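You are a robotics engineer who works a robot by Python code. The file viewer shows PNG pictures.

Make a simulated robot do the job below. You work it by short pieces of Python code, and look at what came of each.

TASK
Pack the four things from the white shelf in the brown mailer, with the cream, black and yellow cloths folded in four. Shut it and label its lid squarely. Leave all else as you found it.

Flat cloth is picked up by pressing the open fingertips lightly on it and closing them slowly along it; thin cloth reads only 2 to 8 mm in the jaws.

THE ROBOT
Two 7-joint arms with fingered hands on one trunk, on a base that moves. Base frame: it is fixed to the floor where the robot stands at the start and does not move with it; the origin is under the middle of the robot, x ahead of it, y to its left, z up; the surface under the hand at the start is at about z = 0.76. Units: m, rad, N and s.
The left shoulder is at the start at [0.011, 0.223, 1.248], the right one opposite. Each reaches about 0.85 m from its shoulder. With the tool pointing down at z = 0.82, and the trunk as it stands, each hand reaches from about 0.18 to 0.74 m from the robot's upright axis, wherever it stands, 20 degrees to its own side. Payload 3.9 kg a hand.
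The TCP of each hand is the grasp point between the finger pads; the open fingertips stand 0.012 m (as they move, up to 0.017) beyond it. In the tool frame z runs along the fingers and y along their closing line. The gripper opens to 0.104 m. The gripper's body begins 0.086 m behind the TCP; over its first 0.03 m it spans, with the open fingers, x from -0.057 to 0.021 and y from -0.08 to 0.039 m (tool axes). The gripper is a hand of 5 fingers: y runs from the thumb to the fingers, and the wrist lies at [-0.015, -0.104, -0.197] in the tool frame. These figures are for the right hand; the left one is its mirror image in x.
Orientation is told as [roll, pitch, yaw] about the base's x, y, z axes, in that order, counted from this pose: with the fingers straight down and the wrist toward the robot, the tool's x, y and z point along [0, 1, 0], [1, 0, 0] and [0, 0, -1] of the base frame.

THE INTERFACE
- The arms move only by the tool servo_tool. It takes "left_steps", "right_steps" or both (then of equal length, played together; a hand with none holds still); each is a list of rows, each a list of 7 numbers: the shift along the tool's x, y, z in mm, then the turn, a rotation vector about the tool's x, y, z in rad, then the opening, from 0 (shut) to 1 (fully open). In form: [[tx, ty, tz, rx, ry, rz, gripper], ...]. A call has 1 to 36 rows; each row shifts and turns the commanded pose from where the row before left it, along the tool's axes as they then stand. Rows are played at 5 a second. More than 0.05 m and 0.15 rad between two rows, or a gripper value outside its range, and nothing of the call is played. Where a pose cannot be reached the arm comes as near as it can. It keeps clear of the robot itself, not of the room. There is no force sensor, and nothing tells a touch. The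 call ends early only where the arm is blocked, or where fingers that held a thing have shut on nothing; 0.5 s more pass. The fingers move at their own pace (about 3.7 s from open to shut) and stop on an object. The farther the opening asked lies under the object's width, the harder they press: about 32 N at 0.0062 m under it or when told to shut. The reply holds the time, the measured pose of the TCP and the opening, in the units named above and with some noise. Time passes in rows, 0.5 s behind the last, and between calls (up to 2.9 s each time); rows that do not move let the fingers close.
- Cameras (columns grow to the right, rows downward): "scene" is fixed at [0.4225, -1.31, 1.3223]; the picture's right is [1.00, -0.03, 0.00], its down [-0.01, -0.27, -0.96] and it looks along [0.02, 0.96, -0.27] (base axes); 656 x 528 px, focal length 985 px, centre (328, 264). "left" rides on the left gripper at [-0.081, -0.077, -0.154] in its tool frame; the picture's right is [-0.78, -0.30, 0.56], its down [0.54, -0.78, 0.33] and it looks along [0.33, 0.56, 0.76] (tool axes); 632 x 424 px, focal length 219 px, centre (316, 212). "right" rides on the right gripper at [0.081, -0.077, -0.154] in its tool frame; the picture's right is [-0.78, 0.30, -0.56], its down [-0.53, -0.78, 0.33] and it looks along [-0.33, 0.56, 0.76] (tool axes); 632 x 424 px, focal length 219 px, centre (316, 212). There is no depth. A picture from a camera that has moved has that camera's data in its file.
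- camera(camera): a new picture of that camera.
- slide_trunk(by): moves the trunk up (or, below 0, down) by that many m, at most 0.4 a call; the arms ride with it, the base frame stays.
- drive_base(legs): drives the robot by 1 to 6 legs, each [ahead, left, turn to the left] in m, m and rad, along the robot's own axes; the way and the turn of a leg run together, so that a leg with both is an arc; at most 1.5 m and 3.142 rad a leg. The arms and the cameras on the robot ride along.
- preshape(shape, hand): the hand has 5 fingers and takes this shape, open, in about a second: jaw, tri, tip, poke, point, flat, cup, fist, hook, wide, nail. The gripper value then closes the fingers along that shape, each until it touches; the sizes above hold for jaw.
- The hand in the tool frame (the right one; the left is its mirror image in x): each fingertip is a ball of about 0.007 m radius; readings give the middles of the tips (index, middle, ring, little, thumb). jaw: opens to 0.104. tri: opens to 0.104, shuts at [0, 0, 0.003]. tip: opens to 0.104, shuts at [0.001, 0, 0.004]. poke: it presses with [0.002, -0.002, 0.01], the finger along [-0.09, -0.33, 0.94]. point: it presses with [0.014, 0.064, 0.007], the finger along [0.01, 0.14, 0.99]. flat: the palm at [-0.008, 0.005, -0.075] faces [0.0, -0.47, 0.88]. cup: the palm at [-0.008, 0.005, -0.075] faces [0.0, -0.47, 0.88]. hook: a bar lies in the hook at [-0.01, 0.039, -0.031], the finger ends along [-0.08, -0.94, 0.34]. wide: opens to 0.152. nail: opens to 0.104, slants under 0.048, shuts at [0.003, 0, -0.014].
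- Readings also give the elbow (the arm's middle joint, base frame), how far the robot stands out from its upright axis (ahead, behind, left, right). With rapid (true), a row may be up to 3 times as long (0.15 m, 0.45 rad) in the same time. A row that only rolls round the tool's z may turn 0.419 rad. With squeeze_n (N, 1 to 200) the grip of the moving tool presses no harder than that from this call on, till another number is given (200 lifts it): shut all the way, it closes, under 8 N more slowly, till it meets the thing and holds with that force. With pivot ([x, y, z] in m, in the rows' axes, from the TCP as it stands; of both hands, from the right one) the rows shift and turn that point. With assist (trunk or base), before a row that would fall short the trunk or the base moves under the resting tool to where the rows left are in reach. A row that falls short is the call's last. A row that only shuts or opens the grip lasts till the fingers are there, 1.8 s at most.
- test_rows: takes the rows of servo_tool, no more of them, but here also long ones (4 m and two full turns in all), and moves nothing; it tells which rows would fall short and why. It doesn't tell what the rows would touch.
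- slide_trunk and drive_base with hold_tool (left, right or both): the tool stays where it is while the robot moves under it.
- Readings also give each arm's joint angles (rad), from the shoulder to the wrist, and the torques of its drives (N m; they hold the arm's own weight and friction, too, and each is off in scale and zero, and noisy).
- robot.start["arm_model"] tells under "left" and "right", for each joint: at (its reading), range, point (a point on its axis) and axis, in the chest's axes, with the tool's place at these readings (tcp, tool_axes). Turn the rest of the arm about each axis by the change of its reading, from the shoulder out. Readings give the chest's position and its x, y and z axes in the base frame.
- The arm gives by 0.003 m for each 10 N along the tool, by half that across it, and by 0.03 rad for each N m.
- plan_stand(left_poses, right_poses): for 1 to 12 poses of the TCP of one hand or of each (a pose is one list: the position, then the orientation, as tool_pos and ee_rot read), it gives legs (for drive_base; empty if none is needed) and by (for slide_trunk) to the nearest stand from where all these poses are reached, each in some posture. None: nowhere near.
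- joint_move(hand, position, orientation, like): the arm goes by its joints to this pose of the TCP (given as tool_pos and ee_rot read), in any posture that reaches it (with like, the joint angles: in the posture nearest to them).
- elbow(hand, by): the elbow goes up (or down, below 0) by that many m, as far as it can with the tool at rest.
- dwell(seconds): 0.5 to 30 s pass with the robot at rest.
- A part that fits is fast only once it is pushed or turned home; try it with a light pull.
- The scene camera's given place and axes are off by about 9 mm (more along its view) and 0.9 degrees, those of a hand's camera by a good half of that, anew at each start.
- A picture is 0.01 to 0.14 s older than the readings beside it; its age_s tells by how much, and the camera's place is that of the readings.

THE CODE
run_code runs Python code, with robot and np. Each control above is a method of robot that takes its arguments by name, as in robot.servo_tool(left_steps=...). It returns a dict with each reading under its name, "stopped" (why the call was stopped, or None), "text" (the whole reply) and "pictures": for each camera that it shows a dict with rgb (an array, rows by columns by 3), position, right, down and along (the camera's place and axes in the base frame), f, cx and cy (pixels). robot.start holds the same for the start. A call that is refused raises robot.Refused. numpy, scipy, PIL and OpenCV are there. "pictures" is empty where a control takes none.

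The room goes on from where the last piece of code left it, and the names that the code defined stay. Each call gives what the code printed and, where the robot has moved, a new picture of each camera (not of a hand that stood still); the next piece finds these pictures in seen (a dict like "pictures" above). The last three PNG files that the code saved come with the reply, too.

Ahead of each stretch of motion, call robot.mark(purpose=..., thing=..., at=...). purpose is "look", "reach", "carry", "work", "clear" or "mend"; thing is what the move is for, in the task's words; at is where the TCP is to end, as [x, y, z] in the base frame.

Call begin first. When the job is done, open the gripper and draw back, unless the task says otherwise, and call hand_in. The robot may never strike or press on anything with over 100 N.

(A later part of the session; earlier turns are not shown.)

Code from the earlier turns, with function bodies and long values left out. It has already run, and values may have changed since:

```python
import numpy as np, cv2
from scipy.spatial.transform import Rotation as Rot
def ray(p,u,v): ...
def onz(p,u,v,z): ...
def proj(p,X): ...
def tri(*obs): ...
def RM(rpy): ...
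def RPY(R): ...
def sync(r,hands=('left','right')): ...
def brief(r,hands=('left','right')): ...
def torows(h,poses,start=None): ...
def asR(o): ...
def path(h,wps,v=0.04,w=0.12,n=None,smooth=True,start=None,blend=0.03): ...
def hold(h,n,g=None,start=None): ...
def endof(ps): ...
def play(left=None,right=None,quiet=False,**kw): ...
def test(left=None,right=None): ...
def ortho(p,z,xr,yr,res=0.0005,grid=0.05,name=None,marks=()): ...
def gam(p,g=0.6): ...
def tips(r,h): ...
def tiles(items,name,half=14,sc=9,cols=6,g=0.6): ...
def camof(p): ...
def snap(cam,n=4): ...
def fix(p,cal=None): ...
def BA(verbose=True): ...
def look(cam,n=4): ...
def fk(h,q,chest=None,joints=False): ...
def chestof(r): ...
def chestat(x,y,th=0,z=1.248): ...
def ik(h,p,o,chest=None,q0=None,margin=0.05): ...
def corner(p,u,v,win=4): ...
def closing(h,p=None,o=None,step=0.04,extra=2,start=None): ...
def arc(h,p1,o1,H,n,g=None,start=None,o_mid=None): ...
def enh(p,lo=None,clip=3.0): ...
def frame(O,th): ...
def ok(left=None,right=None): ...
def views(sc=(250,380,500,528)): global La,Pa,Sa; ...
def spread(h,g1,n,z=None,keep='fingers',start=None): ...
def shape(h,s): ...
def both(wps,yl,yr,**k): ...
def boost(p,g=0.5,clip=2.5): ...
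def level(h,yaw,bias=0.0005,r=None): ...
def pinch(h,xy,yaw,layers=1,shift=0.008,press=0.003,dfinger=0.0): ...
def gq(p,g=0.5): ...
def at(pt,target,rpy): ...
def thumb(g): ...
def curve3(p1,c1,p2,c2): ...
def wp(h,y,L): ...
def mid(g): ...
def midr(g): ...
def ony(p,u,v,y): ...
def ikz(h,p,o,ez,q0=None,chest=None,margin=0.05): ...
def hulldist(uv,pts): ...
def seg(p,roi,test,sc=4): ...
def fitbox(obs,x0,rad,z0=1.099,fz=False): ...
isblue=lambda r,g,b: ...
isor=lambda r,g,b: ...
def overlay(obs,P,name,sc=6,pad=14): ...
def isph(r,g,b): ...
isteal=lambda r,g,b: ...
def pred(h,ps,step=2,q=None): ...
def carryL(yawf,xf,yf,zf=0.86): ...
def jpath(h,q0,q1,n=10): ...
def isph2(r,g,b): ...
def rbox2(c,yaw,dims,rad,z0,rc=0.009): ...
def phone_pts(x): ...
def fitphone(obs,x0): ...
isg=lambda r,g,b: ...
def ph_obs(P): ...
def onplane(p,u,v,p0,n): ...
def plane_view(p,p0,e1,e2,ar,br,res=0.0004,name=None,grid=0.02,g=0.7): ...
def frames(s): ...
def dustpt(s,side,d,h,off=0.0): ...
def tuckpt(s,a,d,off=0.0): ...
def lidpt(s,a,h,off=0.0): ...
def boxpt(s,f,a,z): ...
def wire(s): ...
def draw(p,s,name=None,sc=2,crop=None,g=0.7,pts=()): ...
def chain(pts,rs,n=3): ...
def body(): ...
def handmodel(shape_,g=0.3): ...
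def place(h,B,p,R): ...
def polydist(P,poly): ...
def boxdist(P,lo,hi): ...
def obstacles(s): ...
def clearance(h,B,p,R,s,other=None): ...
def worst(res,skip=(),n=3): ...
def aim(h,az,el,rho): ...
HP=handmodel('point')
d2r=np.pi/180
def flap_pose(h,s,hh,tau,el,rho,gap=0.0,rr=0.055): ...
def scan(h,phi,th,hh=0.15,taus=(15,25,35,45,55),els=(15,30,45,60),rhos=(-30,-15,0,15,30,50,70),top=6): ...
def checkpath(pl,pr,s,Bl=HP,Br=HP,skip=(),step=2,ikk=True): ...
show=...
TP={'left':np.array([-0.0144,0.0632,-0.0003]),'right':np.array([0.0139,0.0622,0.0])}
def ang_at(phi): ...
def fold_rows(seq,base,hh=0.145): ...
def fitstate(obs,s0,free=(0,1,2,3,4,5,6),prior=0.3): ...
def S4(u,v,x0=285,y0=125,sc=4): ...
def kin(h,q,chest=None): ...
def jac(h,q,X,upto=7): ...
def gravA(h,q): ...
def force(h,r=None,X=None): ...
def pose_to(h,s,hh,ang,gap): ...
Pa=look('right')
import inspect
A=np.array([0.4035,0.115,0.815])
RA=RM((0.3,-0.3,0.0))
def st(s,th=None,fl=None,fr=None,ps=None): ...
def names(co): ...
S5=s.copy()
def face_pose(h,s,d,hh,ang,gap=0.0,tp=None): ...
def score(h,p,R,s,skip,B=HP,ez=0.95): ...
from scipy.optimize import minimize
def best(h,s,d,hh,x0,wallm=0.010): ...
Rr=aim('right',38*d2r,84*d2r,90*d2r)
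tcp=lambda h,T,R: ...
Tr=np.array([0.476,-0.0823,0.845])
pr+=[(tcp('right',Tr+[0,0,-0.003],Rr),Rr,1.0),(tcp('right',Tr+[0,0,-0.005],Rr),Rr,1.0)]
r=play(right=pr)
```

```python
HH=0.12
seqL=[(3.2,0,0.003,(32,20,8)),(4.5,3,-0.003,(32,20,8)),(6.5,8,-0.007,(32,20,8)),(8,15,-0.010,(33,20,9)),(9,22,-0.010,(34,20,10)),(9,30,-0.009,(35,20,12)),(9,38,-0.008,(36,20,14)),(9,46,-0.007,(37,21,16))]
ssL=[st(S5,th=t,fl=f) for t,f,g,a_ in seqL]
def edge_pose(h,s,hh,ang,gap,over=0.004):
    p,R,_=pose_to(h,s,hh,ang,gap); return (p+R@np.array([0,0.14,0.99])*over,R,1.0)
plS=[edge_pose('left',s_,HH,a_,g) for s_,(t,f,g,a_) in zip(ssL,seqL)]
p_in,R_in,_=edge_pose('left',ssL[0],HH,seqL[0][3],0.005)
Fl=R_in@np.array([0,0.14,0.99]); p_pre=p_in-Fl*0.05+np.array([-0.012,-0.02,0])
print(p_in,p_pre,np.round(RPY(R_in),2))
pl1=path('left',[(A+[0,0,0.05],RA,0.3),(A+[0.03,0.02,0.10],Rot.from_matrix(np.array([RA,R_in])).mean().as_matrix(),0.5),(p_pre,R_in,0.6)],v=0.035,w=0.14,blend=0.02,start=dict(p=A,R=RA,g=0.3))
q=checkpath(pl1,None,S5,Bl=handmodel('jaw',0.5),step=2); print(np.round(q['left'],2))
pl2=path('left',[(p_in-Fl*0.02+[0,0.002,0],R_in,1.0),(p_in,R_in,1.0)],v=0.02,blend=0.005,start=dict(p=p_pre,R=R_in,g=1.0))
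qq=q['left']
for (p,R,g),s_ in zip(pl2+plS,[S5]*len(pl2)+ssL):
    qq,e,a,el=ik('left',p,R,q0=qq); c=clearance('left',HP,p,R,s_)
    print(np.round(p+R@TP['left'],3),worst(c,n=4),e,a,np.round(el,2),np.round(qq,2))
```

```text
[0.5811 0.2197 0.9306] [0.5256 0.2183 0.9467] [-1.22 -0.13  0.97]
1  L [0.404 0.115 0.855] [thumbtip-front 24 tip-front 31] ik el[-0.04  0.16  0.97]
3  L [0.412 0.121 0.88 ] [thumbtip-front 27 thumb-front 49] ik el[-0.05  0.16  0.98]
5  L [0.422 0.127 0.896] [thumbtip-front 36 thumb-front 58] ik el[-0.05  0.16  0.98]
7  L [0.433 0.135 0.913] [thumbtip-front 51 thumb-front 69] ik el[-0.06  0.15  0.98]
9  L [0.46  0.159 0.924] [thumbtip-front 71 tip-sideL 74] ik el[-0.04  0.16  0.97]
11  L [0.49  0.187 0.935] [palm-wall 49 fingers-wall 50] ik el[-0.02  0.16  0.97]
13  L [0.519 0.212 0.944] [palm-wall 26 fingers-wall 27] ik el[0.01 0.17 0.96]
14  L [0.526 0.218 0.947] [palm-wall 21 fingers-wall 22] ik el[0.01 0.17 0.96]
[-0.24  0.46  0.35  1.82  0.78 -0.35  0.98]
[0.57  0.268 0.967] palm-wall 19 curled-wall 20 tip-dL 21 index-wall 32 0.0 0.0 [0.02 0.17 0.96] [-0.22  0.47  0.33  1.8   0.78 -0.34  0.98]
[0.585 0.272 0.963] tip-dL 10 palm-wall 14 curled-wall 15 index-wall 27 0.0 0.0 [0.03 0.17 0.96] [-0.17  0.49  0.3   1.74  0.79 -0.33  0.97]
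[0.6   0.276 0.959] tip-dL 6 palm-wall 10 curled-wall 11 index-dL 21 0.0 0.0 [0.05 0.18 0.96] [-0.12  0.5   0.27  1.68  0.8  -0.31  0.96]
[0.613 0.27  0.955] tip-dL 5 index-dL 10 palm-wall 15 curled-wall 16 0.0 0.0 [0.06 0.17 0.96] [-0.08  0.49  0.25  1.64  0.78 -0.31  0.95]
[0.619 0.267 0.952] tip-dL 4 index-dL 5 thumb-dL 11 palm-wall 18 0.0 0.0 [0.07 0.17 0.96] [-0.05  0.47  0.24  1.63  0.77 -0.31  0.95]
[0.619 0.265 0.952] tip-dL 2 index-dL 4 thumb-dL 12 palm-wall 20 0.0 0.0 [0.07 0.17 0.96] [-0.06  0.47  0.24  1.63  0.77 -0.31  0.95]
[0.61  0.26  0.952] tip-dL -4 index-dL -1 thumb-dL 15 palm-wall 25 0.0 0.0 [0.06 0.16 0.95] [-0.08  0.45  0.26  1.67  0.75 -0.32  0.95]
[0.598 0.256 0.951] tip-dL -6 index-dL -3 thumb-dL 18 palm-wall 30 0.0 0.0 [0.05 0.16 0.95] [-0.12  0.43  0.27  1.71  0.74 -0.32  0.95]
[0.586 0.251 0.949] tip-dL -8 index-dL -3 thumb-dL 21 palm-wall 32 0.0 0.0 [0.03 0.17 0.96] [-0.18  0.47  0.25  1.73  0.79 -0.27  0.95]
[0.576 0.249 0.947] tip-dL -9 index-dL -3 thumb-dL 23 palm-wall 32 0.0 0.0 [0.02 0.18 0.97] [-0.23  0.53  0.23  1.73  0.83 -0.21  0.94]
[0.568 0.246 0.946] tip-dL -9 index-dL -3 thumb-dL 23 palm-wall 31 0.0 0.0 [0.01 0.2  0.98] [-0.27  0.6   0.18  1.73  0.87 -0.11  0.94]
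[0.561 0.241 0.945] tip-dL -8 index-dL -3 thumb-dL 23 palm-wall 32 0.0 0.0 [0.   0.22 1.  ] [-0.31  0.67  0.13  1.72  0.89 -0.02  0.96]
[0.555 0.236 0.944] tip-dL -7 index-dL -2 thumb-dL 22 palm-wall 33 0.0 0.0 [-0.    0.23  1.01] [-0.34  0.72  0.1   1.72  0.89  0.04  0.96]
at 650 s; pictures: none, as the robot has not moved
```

```python
def runseq(h,poses,states,q,skip=(),B=HP,step=1):
    for i,((p,R,g),s_) in enumerate(zip(poses,states)):
        q,e,a,el=ik(h,p,R,q0=q)
        if i%step==step-1 or i==len(poses)-1:
            c=clearance(h,B,p,R,s_); print(i,np.round(p+R@TP[h],3),worst(c,skip,3),'' if e<1 else 'FAIL',np.round(el,2),np.round(q,2))
    return q
for a0,a1,a2,a3 in [((30,25,-5),(38,28,0),(48,25,12),(42,34,38)),((28,35,0),(36,38,5),(45,35,18),(42,36,38))]:
    print(a0)
    fl=[0,3,8,15,22,30,38,46]; th=[3.2,4.5,6.5,8,9,9,9,9]; gp=[0.003,-0.003,-0.007,-0.010,-0.010,-0.009,-0.008,-0.007]
    P_=[];S_=[]
    for f,t,g in zip(fl,th,gp):
        s_=st(S5,th=t,fl=f); P_.append(edge_pose('left',s_,HH,np.array(a0)+(np.array(a1)-a0)*f/46,g)); S_.append(s_)
    for f in (56,66,76,86,95):
        s_=st(S5,th=8,fl=f); P_.append(face_pose('left',s_,0.053,HH,np.array(a1)+(np.array(a2)-a1)*(f-46)/49,-0.005)); S_.append(s_)
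    for t in (15,22,29,36,43,50):
        s_=st(S5,th=t,fl=95,fr=95); P_.append(face_pose('left',s_,0.052,HH,np.array(a2)+(np.array(a3)-a2)*(t-8)/42,-0.005)); S_.append(s_)
    q0,e,a,el=ikz('left',P_[0][0],P_[0][1],0.96,q0=q['left'])
    runseq('left',P_,S_,q0,skip=[('tip','dL')],step=2)
```

```text
(30, 25, -5)
1 [0.609 0.261 0.95 ] index-dL -1 thumb-dL 11 curled-dL 33  [0.07 0.17 0.96] [-0.04  0.49  0.21  1.8   0.36 -0.66  1.51]
3 [0.586 0.252 0.947] index-dL -3 thumb-dL 18 curled-dL 39  [0.04 0.18 0.97] [-0.15  0.52  0.23  1.87  0.4  -0.62  1.49]
5 [0.568 0.246 0.944] index-dL -3 thumb-dL 21 curled-dL 38  [0.02 0.2  0.98] [-0.24  0.58  0.23  1.9   0.47 -0.55  1.46]
7 [0.554 0.236 0.941] index-dL -3 thumb-dL 20 curled-dL 37  [-0.    0.21  0.99] [-0.32  0.64  0.23  1.92  0.52 -0.49  1.43]
9 [0.543 0.221 0.949] index-dL -0 thumb-dL 17 curled-dL 35  [-0.01  0.24  1.02] [-0.41  0.76  0.19  1.91  0.61 -0.29  1.38]
11 [0.537 0.203 0.949] index-dL 6 thumb-dL 17 curled-dL 36  [-0.01  0.27  1.05] [-0.46  0.87  0.1   1.86  0.64 -0.07  1.36]
13 [0.525 0.195 0.939] index-dL 8 thumb-dL 16 curled-dL 37  [-0.01  0.27  1.06] [-0.49  0.91  0.05  1.81  0.59  0.09  1.32]
15 [0.502 0.195 0.917] index-dL 7 thumb-dL 12 curled-dL 35  [-0.03  0.27  1.06] [-0.53  0.88  0.03  1.74  0.5   0.23  1.23]
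17 [0.486 0.195 0.889] index-dL 6 thumb-dL 8 curled-front 16  [-0.03  0.26  1.05] [-0.52  0.86 -0.02  1.64  0.41  0.37  1.15]
18 [0.481 0.195 0.874] curled-front 3 curled-sideL2 3 thumb-dL 5  [-0.02  0.26  1.05] [-0.49  0.85 -0.06  1.57  0.37  0.44  1.12]
(28, 35, 0)
1 [0.608 0.262 0.948] index-dL -2 thumb-dL 10 curled-dL 33  [0.08 0.17 0.96] [-0.01  0.49  0.2   1.84  0.27 -0.81  1.42]
3 [0.585 0.253 0.945] index-dL -4 thumb-dL 18 curled-dL 38  [0.05 0.18 0.96] [-0.11  0.52  0.22  1.9   0.31 -0.78  1.4 ]
5 [0.567 0.247 0.942] index-dL -4 thumb-dL 21 curled-dL 38  [0.03 0.2  0.98] [-0.2   0.57  0.24  1.94  0.38 -0.72  1.36]
7 [0.553 0.238 0.939] index-dL -4 thumb-dL 20 curled-dL 37  [0.01 0.21 0.99] [-0.28  0.62  0.24  1.97  0.44 -0.66  1.32]
9 [0.543 0.221 0.949] index-dL -2 thumb-dL 17 curled-dL 34  [-0.01  0.23  1.01] [-0.38  0.71  0.23  1.97  0.54 -0.48  1.25]
11 [0.537 0.203 0.949] index-dL 4 thumb-dL 16 curled-dL 36  [-0.02  0.26  1.04] [-0.45  0.83  0.17  1.93  0.61 -0.26  1.2 ]
13 [0.525 0.195 0.939] index-dL 6 thumb-dL 15 curled-dL 36  [-0.02  0.27  1.06] [-0.51  0.89  0.12  1.88  0.61 -0.07  1.16]
15 [0.502 0.195 0.917] index-dL 6 thumb-dL 11 curled-dL 34  [-0.03  0.27  1.06] [-0.56  0.9   0.07  1.8   0.55  0.13  1.11]
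17 [0.486 0.195 0.889] index-dL 5 thumb-dL 7 curled-front 20  [-0.03  0.27  1.06] [-0.54  0.89 -0.02  1.68  0.48  0.31  1.07]
18 [0.481 0.195 0.874] thumb-dL 4 index-dL 5 curled-front 5  [-0.02  0.27  1.06] [-0.51  0.88 -0.07  1.6   0.44  0.4   1.05]
at 650 s; pictures: none, as the robot has not moved
```

```python
HH=0.105
for a0,a1,a2,a3 in [((29,22,-3),(32,22,-3),(38,18,-3),(44,12,-6))]:
    fl=[0,3,8,15,22,30,38,46]; th=[3.2,4.5,6.5,8,9,9,9,9]; gp=[0.003,-0.003,-0.007,-0.009,-0.009,-0.008,-0.007,-0.006]
    PL=[];SL=[]
    for f,t,g in zip(fl,th,gp):
        s_=st(S5,th=t,fl=f); PL.append(edge_pose('left',s_,HH,np.array(a0)+(np.array(a1)-a0)*f/46,g)); SL.append(s_)
    for f in (56,66,76,86,95):
        s_=st(S5,th=8,fl=f); PL.append(face_pose('left',s_,0.053,HH,np.array(a1)+(np.array(a2)-a1)*(f-46)/49,-0.005)); SL.append(s_)
    for f,h_ in ((78,0.107),(70,0.128),(72,0.15)):
        s_=st(S5,th=7,fl=f); PL.append(face_pose('left',s_,0.052,h_,a2,-0.001)); SL.append(s_)
    for t in (12,20,28,36,44,51,58):
        s_=st(S5,th=t,fl=95,fr=95); PL.append(face_pose('left',s_,0.051,0.15,np.array(a2)+(np.array(a3)-a2)*(t-8)/50,-0.005)); SL.append(s_)
    q0,e,a,el=ikz('left',PL[0][0],PL[0][1],0.96,q0=q['left'])
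    runseq('left',PL,SL,q0,skip=[('tip','dL')],step=1)
```

```text
0 [0.619 0.267 0.937] index-dL 3 thumb-dL 9 curled-dL 30  [0.07 0.17 0.96] [-0.04  0.49  0.17  1.71  0.3  -0.51  1.58]
1 [0.611 0.261 0.936] index-dL -1 thumb-dL 11 curled-dL 32  [0.06 0.17 0.96] [-0.07  0.48  0.18  1.74  0.29 -0.51  1.58]
2 [0.6   0.257 0.935] index-dL -3 thumb-dL 14 curled-dL 35  [0.05 0.17 0.96] [-0.1   0.48  0.19  1.78  0.29 -0.51  1.59]
3 [0.589 0.253 0.933] index-dL -3 thumb-dL 17 curled-dL 38  [0.04 0.17 0.96] [-0.15  0.48  0.2   1.81  0.3  -0.5   1.59]
4 [0.579 0.251 0.931] index-dL -3 thumb-dL 19 curled-dL 38  [0.03 0.17 0.96] [-0.18  0.48  0.21  1.83  0.31 -0.49  1.59]
5 [0.571 0.248 0.93 ] index-dL -3 thumb-dL 20 curled-dL 37  [0.02 0.17 0.96] [-0.21  0.49  0.21  1.85  0.32 -0.48  1.59]
6 [0.564 0.243 0.929] index-dL -3 thumb-dL 19 curled-dL 37  [0.01 0.17 0.96] [-0.24  0.49  0.22  1.87  0.32 -0.47  1.59]
7 [0.558 0.238 0.928] index-dL -2 thumb-dL 19 curled-dL 36  [0.01 0.17 0.96] [-0.27  0.48  0.22  1.89  0.32 -0.46  1.58]
8 [0.551 0.228 0.935] index-dL -3 thumb-dL 20 curled-dL 36  [-0.    0.17  0.97] [-0.3   0.49  0.22  1.93  0.34 -0.45  1.59]
9 [0.545 0.221 0.935] index-dL -1 thumb-dL 18 curled-dL 35  [-0.01  0.18  0.97] [-0.33  0.5   0.22  1.94  0.35 -0.42  1.59]
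10 [0.542 0.212 0.934] index-dL 2 thumb-dL 16 curled-dL 35  [-0.02  0.18  0.97] [-0.35  0.51  0.21  1.95  0.37 -0.39  1.58]
11 [0.539 0.203 0.934] index-dL 4 thumb-dL 15 curled-dL 35  [-0.02  0.18  0.98] [-0.36  0.51  0.19  1.96  0.38 -0.36  1.58]
12 [0.539 0.195 0.934] index-dL 7 thumb-dL 15 curled-dL 35  [-0.02  0.18  0.98] [-0.37  0.52  0.18  1.96  0.39 -0.34  1.58]
13 [0.544 0.214 0.937] index-dL 6 thumb-dL 13 curled-dL 33  [-0.02  0.2   0.99] [-0.36  0.58  0.19  1.92  0.44 -0.31  1.6 ]
14 [0.545 0.221 0.958] index-dL 4 thumb-dL 13 curled-dL 32  [-0.01  0.21  0.99] [-0.37  0.62  0.22  1.96  0.46 -0.36  1.62]
15 [0.541 0.219 0.98 ] index-dL 4 thumb-dL 13 curled-dL 32  [-0.02  0.21  1.  ] [-0.38  0.63  0.26  2.03  0.47 -0.42  1.63]
16 [0.525 0.195 0.973] index-dL 6 thumb-dL 12 curled-dL 33  [-0.03  0.19  0.99] [-0.43  0.56  0.25  2.09  0.42 -0.42  1.62]
17 [0.507 0.195 0.96 ] index-dL 7 thumb-dL 10 curled-dL 32  [-0.05  0.19  1.  ] [-0.51  0.57  0.26  2.08  0.45 -0.33  1.62]
18 [0.491 0.195 0.945] index-dL 7 thumb-dL 8 curled-dL 30  [-0.07  0.2   1.01] [-0.57  0.58  0.25  2.06  0.47 -0.23  1.62]
19 [0.477 0.195 0.928] index-dL 7 thumb-dL 8 curled-dL 27  [-0.08  0.2   1.02] [-0.63  0.6   0.23  2.02  0.48 -0.12  1.62]
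20 [0.465 0.195 0.909] index-dL 7 thumb-dL 8 curled-sideL2 25  [-0.08  0.21  1.03] [-0.66  0.62  0.2   1.96  0.49 -0.02  1.63]
21 [0.457 0.195 0.892] index-dL 7 thumb-dL 9 curled-sideL2 14  [-0.08  0.21  1.03] [-0.67  0.64  0.16  1.9   0.5   0.07  1.64]
22 [0.452 0.195 0.873] index-dL 7 thumb-dL 9 curled-sideL 10  [-0.08  0.22  1.03] [-0.66  0.66  0.11  1.84  0.49  0.16  1.65]
at 650 s; pictures: none, as the robot has not moved
```

```python
R_in=PL[0][1]; T0=PL[0][0]+R_in@TP['left']
p_pre=tcp('left',T0+[-0.06,-0.012,0.008],R_in)
pl1=path('left',[(A+[0,0,0.05],RA,0.3),(A+[0.03,0.02,0.095],Rot.from_matrix(np.array([RA,RA,R_in])).mean().as_matrix(),0.45),(p_pre,R_in,0.6)],v=0.035,w=0.14,blend=0.02,start=dict(p=A,R=RA,g=0.3))
q=checkpath(pl1,None,S5,Bl=handmodel('jaw',0.5),step=2); print(np.round(q['left'],2))
pl2=[(tcp('left',T0+d_,R_in),R_in,1.0) for d_ in ([-0.048,-0.005,0.006],[-0.03,0.002,0.004],[-0.013,0.004,0.002],[0,0.001,0])]
runseq('left',pl2,[S5]*4,q['left'])
assert ok(left=pl1)
robot.mark(purpose='reach',thing="mailer's left dust flap",at=pl2[-1][0].tolist())
r=play(right=[(tcp('right',Tr+[0,0,-0.009],Rr),Rr,1.0)],left=hold('left',1,g=0.3),quiet=True)
r=play(left=hold('left',1,g=0.3) if r['left_gripper_width']<0.02 else pl1[:1],quiet=True); print(r['left_gripper_width'])
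r=play(left=pl1)
print(tips(r,'right')[0],'F right',force('right')[0],r['stands out'])
```

```text
1  L [0.404 0.116 0.858] [thumbtip-front 24 tip-front 33] ik el[-0.04  0.16  0.97]
3  L [0.419 0.126 0.889] [thumbtip-front 32 thumb-front 54] ik el[-0.03  0.16  0.97]
5  L [0.437 0.138 0.911] [thumbtip-front 50 thumb-front 69] ik el[-0.03  0.16  0.97]
7  L [0.458 0.153 0.917] [thumbtip-front 63 tip-sideL 71] ik el[-0.02  0.14  0.96]
9  L [0.479 0.168 0.922] [tip-sideL2 68 tip-sideL 69] ik el[-0.01  0.13  0.95]
11  L [0.501 0.183 0.928] [palm-wall 58 fingers-wall 59] ik el[0.01 0.11 0.94]
13  L [0.52  0.197 0.933] [palm-wall 50 fingers-wall 51] ik el[0.03 0.09 0.93]
14  L [0.525 0.2   0.934] [tip-dL 48 palm-wall 49] ik el[0.04 0.08 0.93]
[-0.13  0.17  0.47  1.92  0.54 -0.67  1.06]
0 [0.571 0.262 0.943] tip-dL 22 index-dL 41 palm-wall 42  [0.05 0.09 0.93] [-0.09  0.19  0.46  1.87  0.54 -0.66  1.05]
1 [0.589 0.269 0.941] tip-dL 6 index-dL 26 palm-wall 34  [0.07 0.09 0.93] [-0.04  0.21  0.45  1.8   0.54 -0.65  1.04]
2 [0.606 0.271 0.939] tip-dL 2 index-dL 13 thumb-dL 21  [0.09 0.1  0.93] [ 0.01  0.22  0.43  1.75  0.53 -0.64  1.04]
3 [0.619 0.268 0.937] tip-dL 3 index-dL 4 thumb-dL 8  [0.1  0.09 0.93] [ 0.05  0.21  0.42  1.71  0.51 -0.63  1.04]
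0.0315
t=654.6 stopped=None base=[0.0585, -0.2072, 0.013]
 left [0.5243, 0.2004, 0.9347] [-1.183, 0.051, 1.086] w=0.0615 err(mm)=[-0.5  0.1  0.6] elbow=[0.035, 0.094, 0.93]
[ 0.4767 -0.0808  0.8434] F right [ 1.3  0.6 -7.2] [0.51, 0.33, 0.49, 0.37]
at 655 s; pictures: scene, right, left
```

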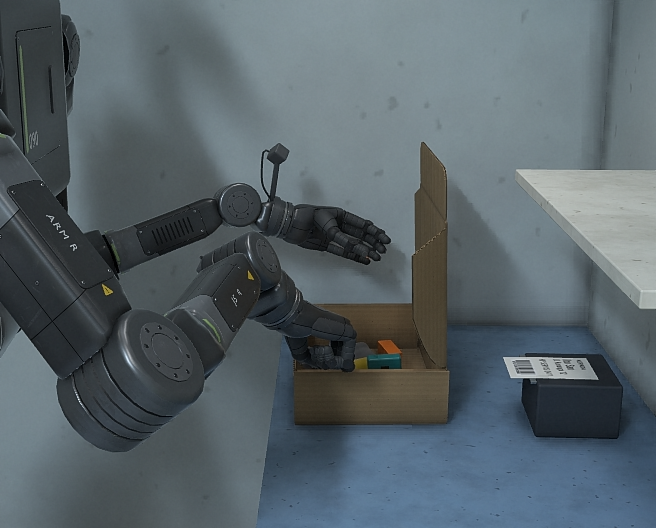

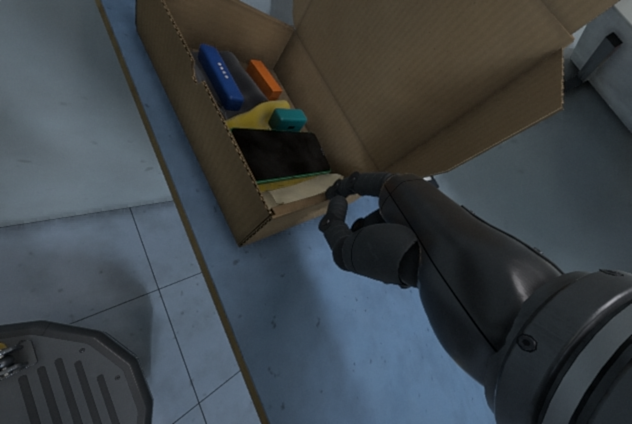

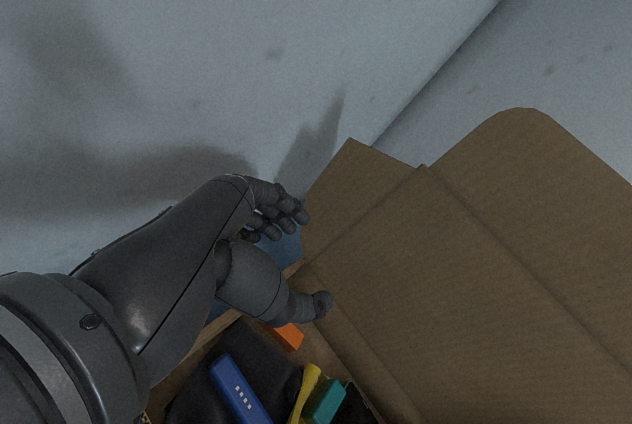

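```python
r=shape('left','point')
show(S5)
```

```text
left point None 0.0 [[-0.014, 0.0649, -0.0011], [0.0092, -0.0068, -0.0555], [0.0257, -0.0098, -0.0576], [0.0376, -0.0102, -0.0611], [-0.0176, 0.034, -0.0281]]
at 656 s; pictures: scene, left, a.png, b.png, c.png
```

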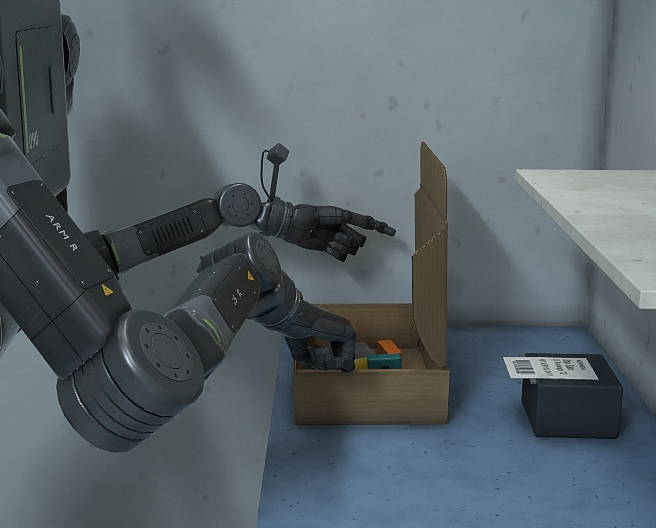

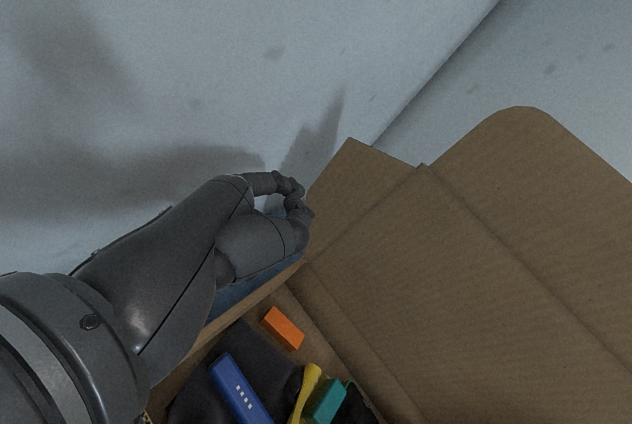

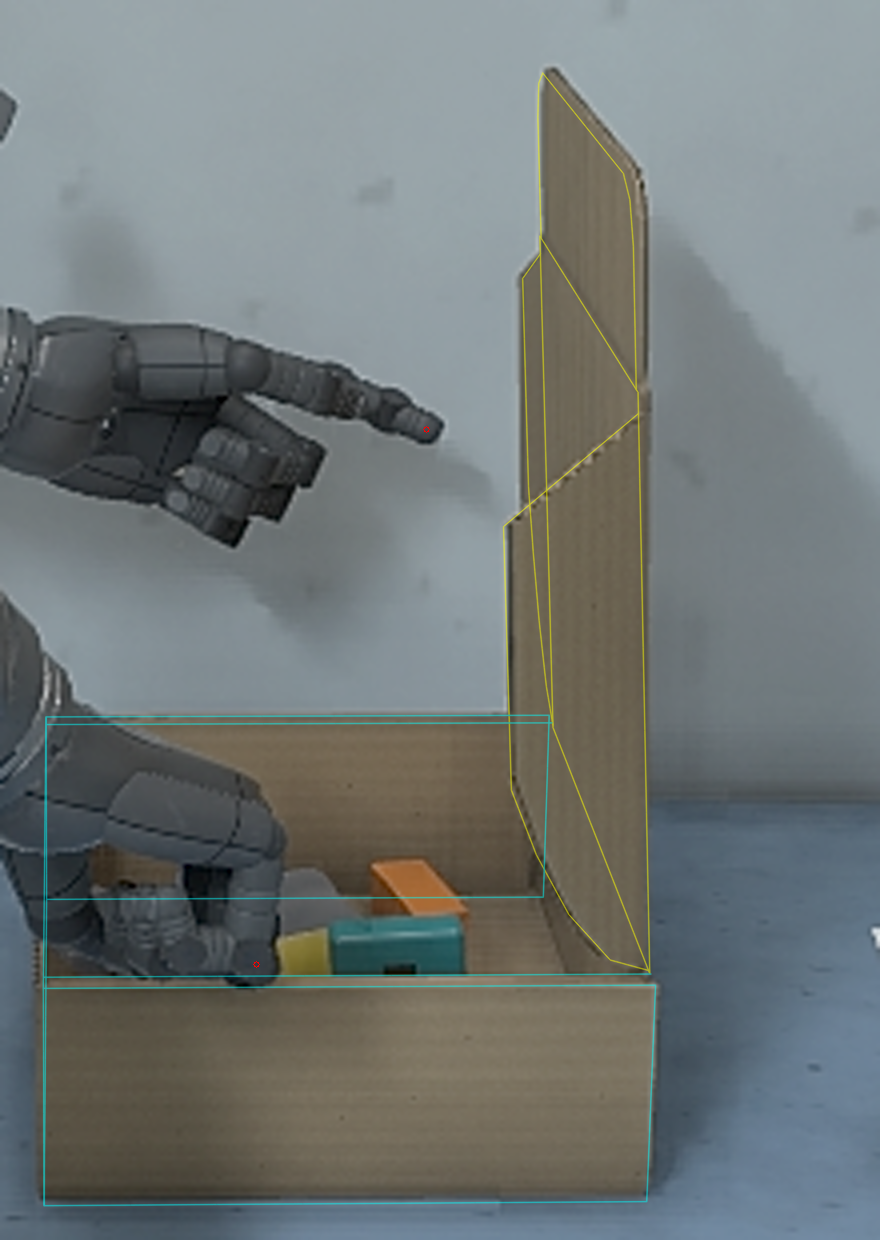

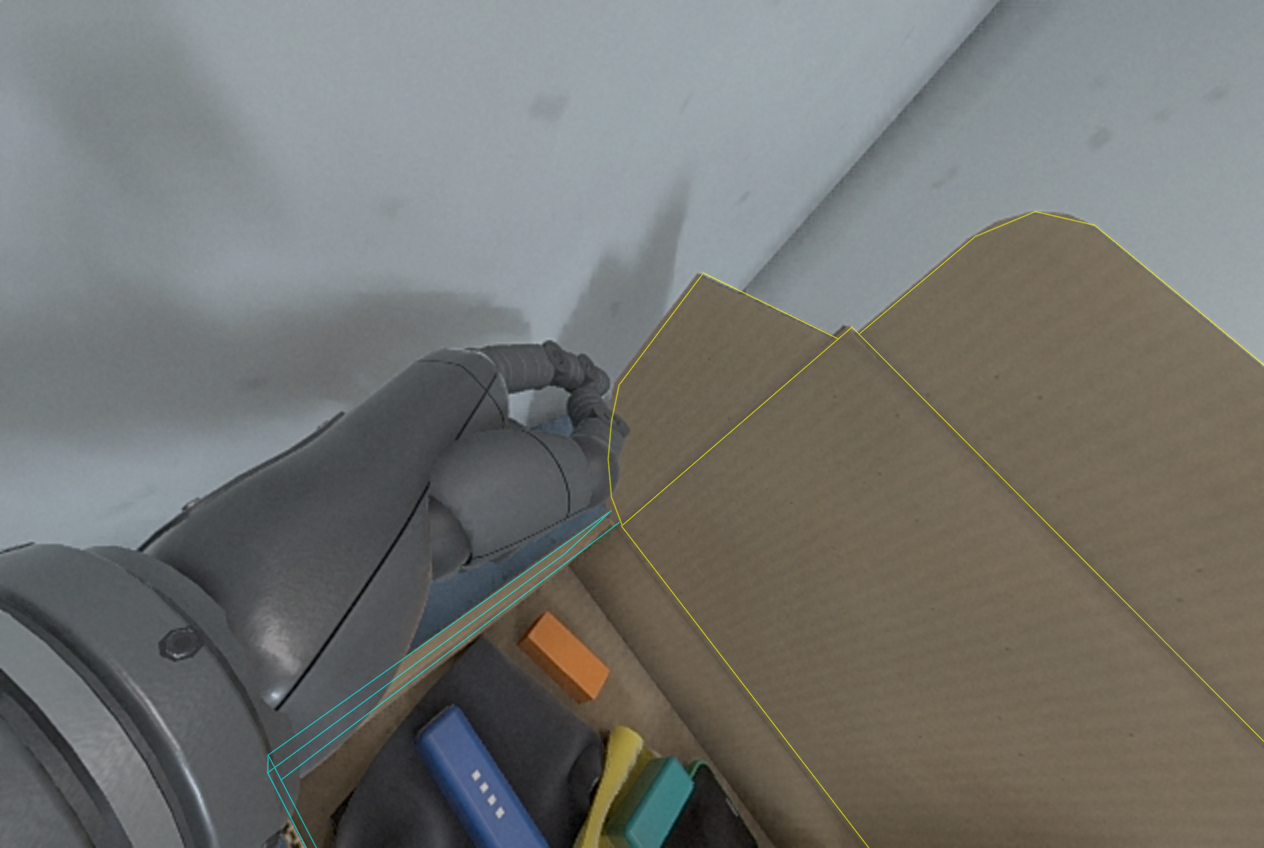

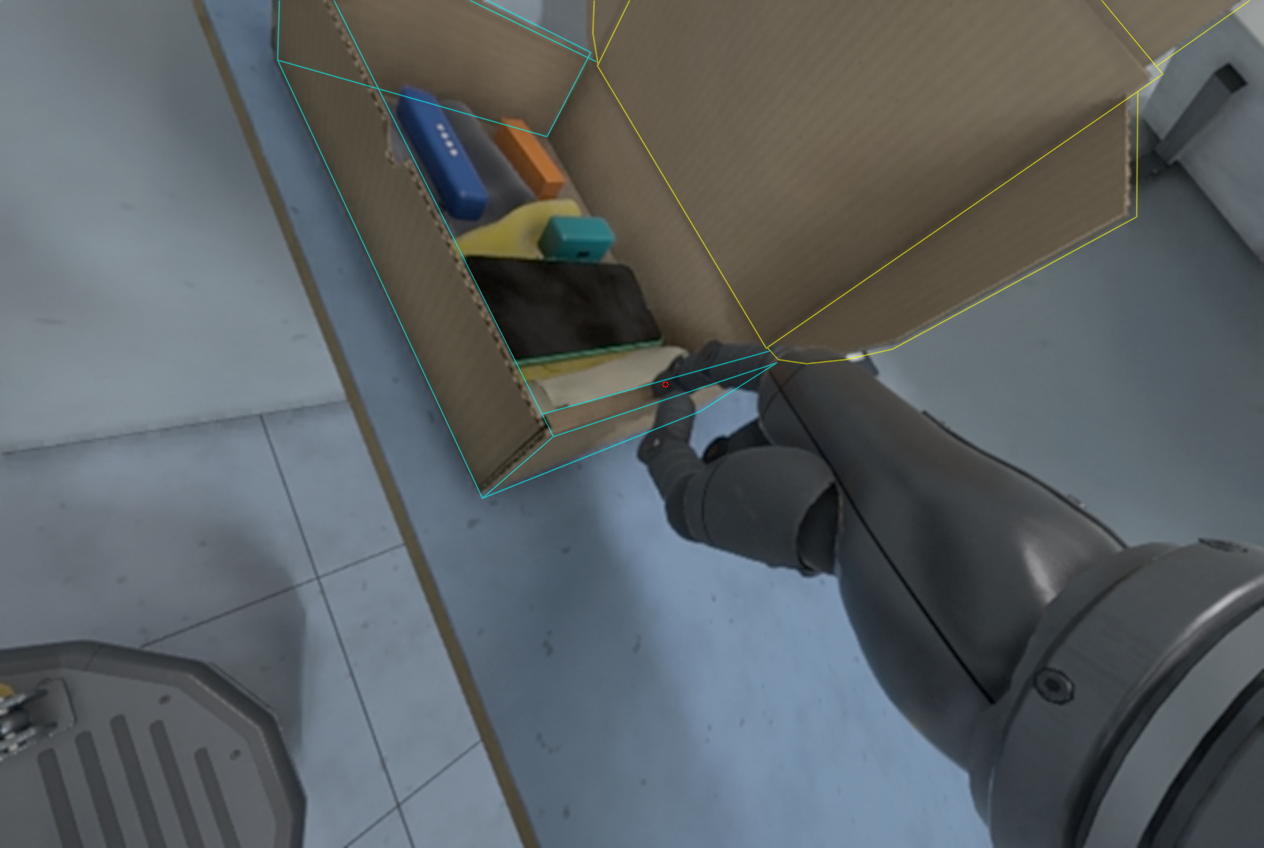

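```python
pl2=[(tcp('left',T0+d_,R_in),R_in,1.0) for d_ in ([-0.048,-0.003,0.006],[-0.03,0.005,0.004],[-0.013,0.007,0.002],[0,0.004,0])]
r=play(left=pl2+[PL[0]],right=[(tcp('right',Tr+[0,0,-0.0115],Rr),Rr,1.0)],quiet=True)
print(tips(r,'left')[0],r['left_fingertips'][0],force('left')[0],force('right')[0])
robot.mark(purpose='work',thing="mailer's left dust flap",at=PL[7][0].tolist())
r=play(left=PL[1:8])
print(r['left_fingertips'][0],tips(r,'left')[0],'F left',force('left')[0],'F right',force('right')[0],tips(r,'right')[0])
show(SL[7])
```

```text
[0.6184 0.2659 0.9353] [-0.0137, 0.0629, 0.0009] [-1.8 -0.2  0.3] [ 1.5  0.  -8.7]
t=659.6 stopped=None base=[0.0585, -0.2072, 0.013]
 left [0.5196, 0.1869, 0.9181] [-1.185, 0.045, 1.044] w=0.0960 err(mm)=[-1.1  1.   0.5] elbow=[0.022, 0.101, 0.934]
[-0.0137, 0.0583, 0.0012] [0.5546 0.2346 0.9277] F left [-1.9 -2.2 -0.4] F right [ 1.3 -0.1 -8.4] [ 0.4761 -0.0805  0.8418]
at 660 s; pictures: scene, right, left, a.png, b.png, c.png
```

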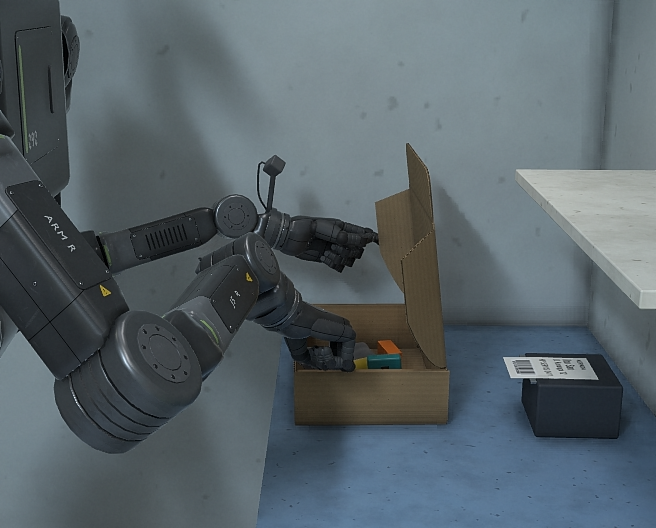

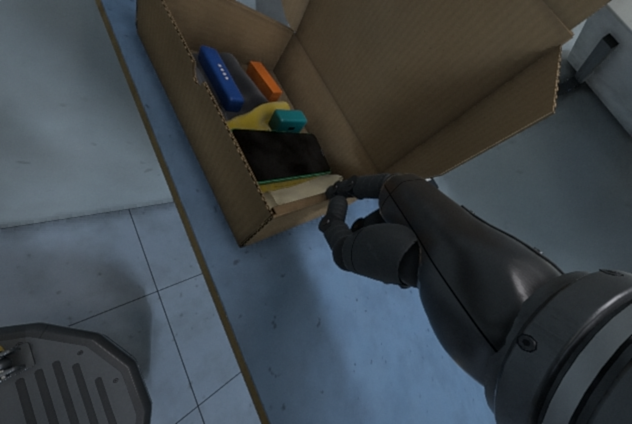

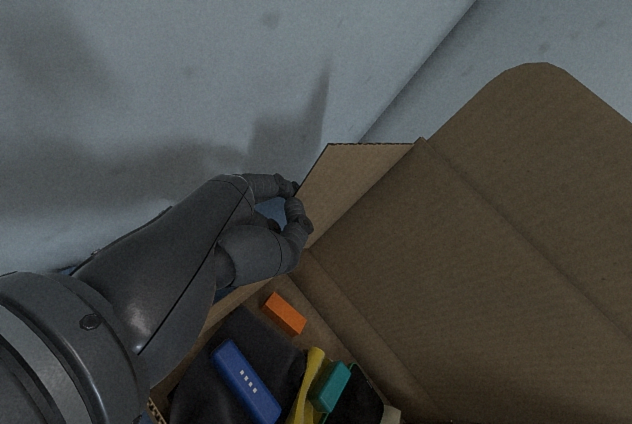

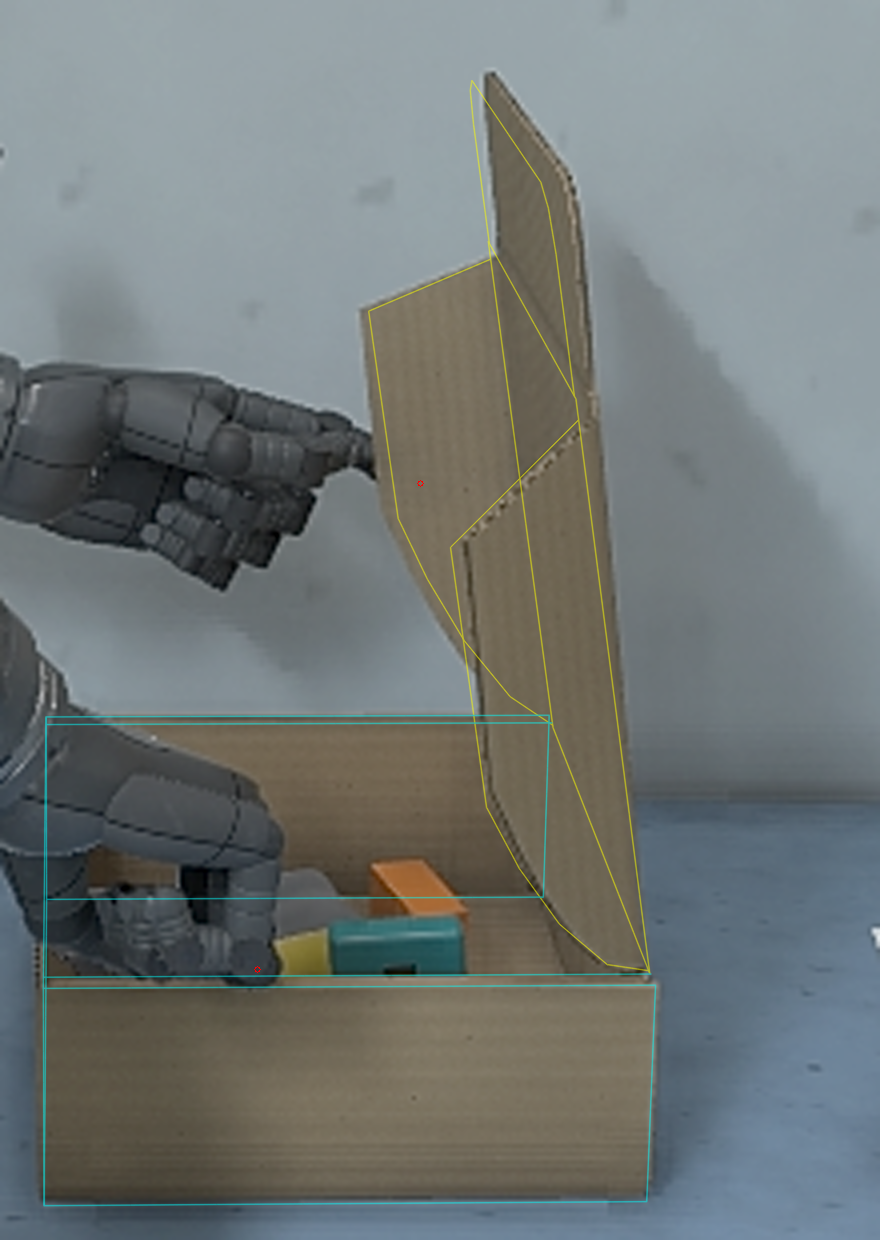

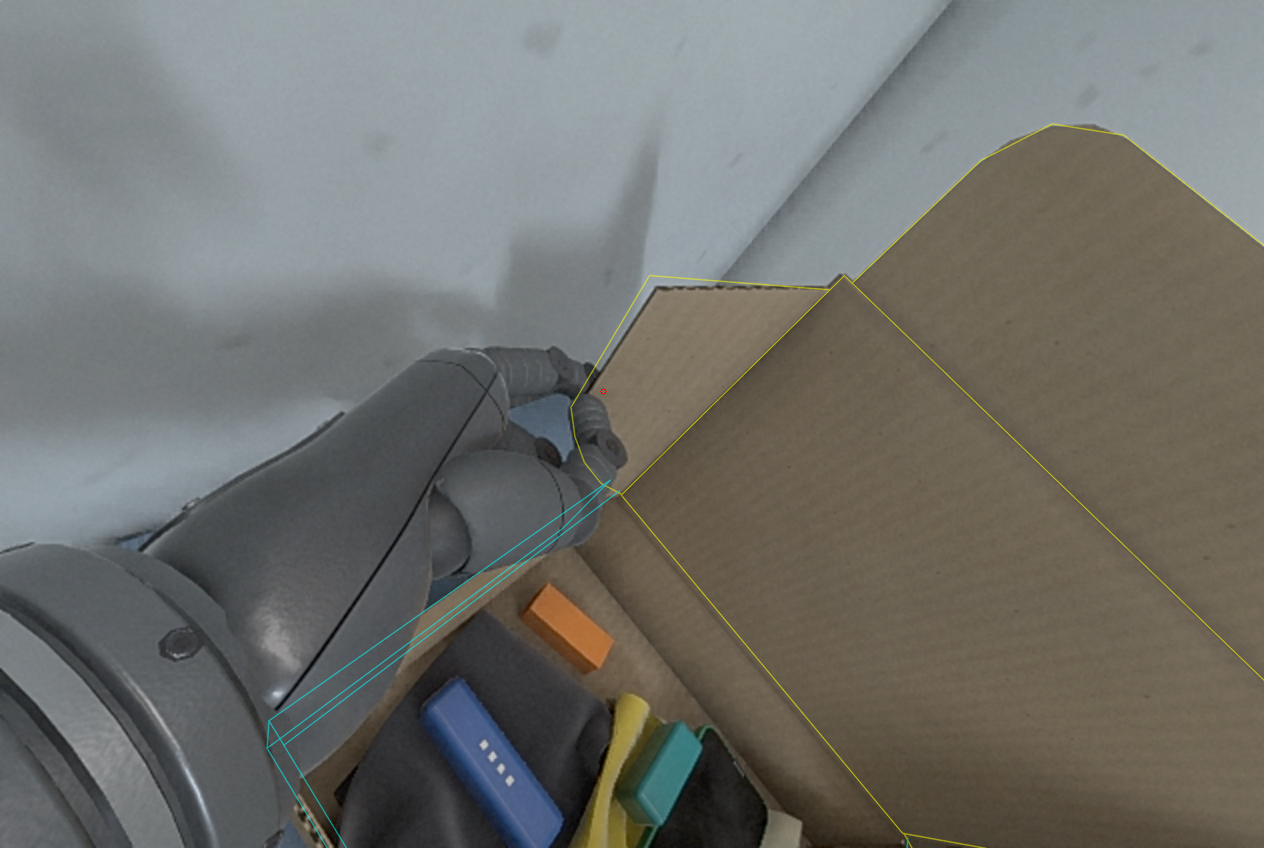

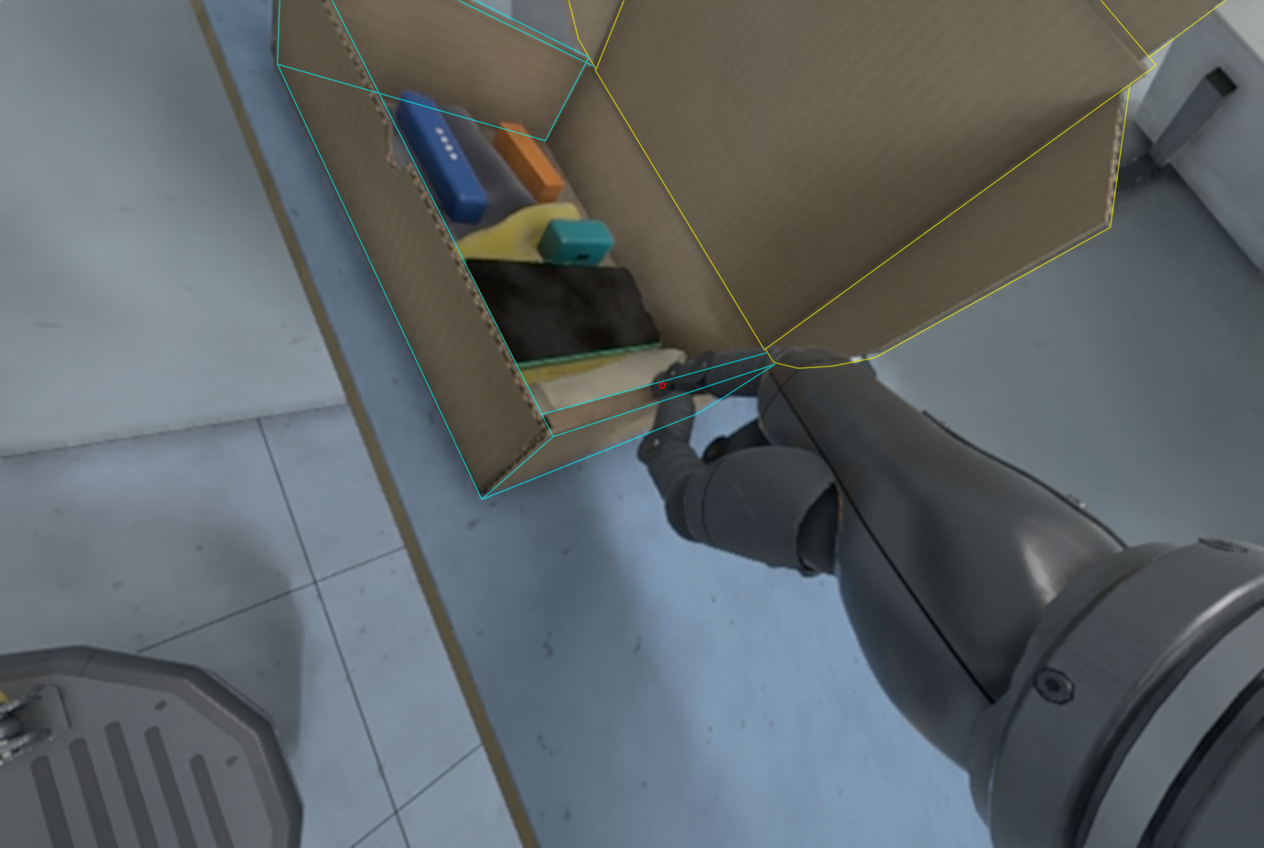

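```python
a1,a2,a3=np.array((32,22,-3.)),np.array((38,18,-3.)),np.array((44,12,-6.))
P2=[];S2_=[]
for f in (62,72,82,92):
    s_=st(S5,th=7,fl=f); P2.append(face_pose('left',s_,0.053,HH-0.004,a1+(a2-a1)*(f-46)/46,-0.002)); S2_.append(s_)
for f,h_ in ((78,0.103),(70,0.118),(70,0.136),(74,0.15)):
    s_=st(S5,th=7,fl=f); P2.append(face_pose('left',s_,0.051,h_,a2,0.0)); S2_.append(s_)
robot.mark(purpose='work',thing="mailer's left dust flap",at=P2[-1][0].tolist())
r=play(left=P2)
print(r['left_fingertips'][0],tips(r,'left')[0],'F left',force('left')[0],'F right',force('right')[0],tips(r,'right')[0])
show(S2_[-1])
```

```text
t=661.9 stopped=None base=[0.0585, -0.2072, 0.013]
 left [0.4994, 0.1701, 0.9703] [-1.257, 0.052, 0.93] w=0.0960 err(mm)=[-0.9  0.5  0.7] elbow=[-0.002, 0.138, 0.951]
[-0.0141, 0.0622, 0.0002] [0.5406 0.2177 0.9804] F left [ 1.4 -0.8  0.5] F right [ 1.1  0.8 -9. ] [ 0.4771 -0.08    0.8424]
at 662 s; pictures: scene, left, a.png, b.png, c.png
```

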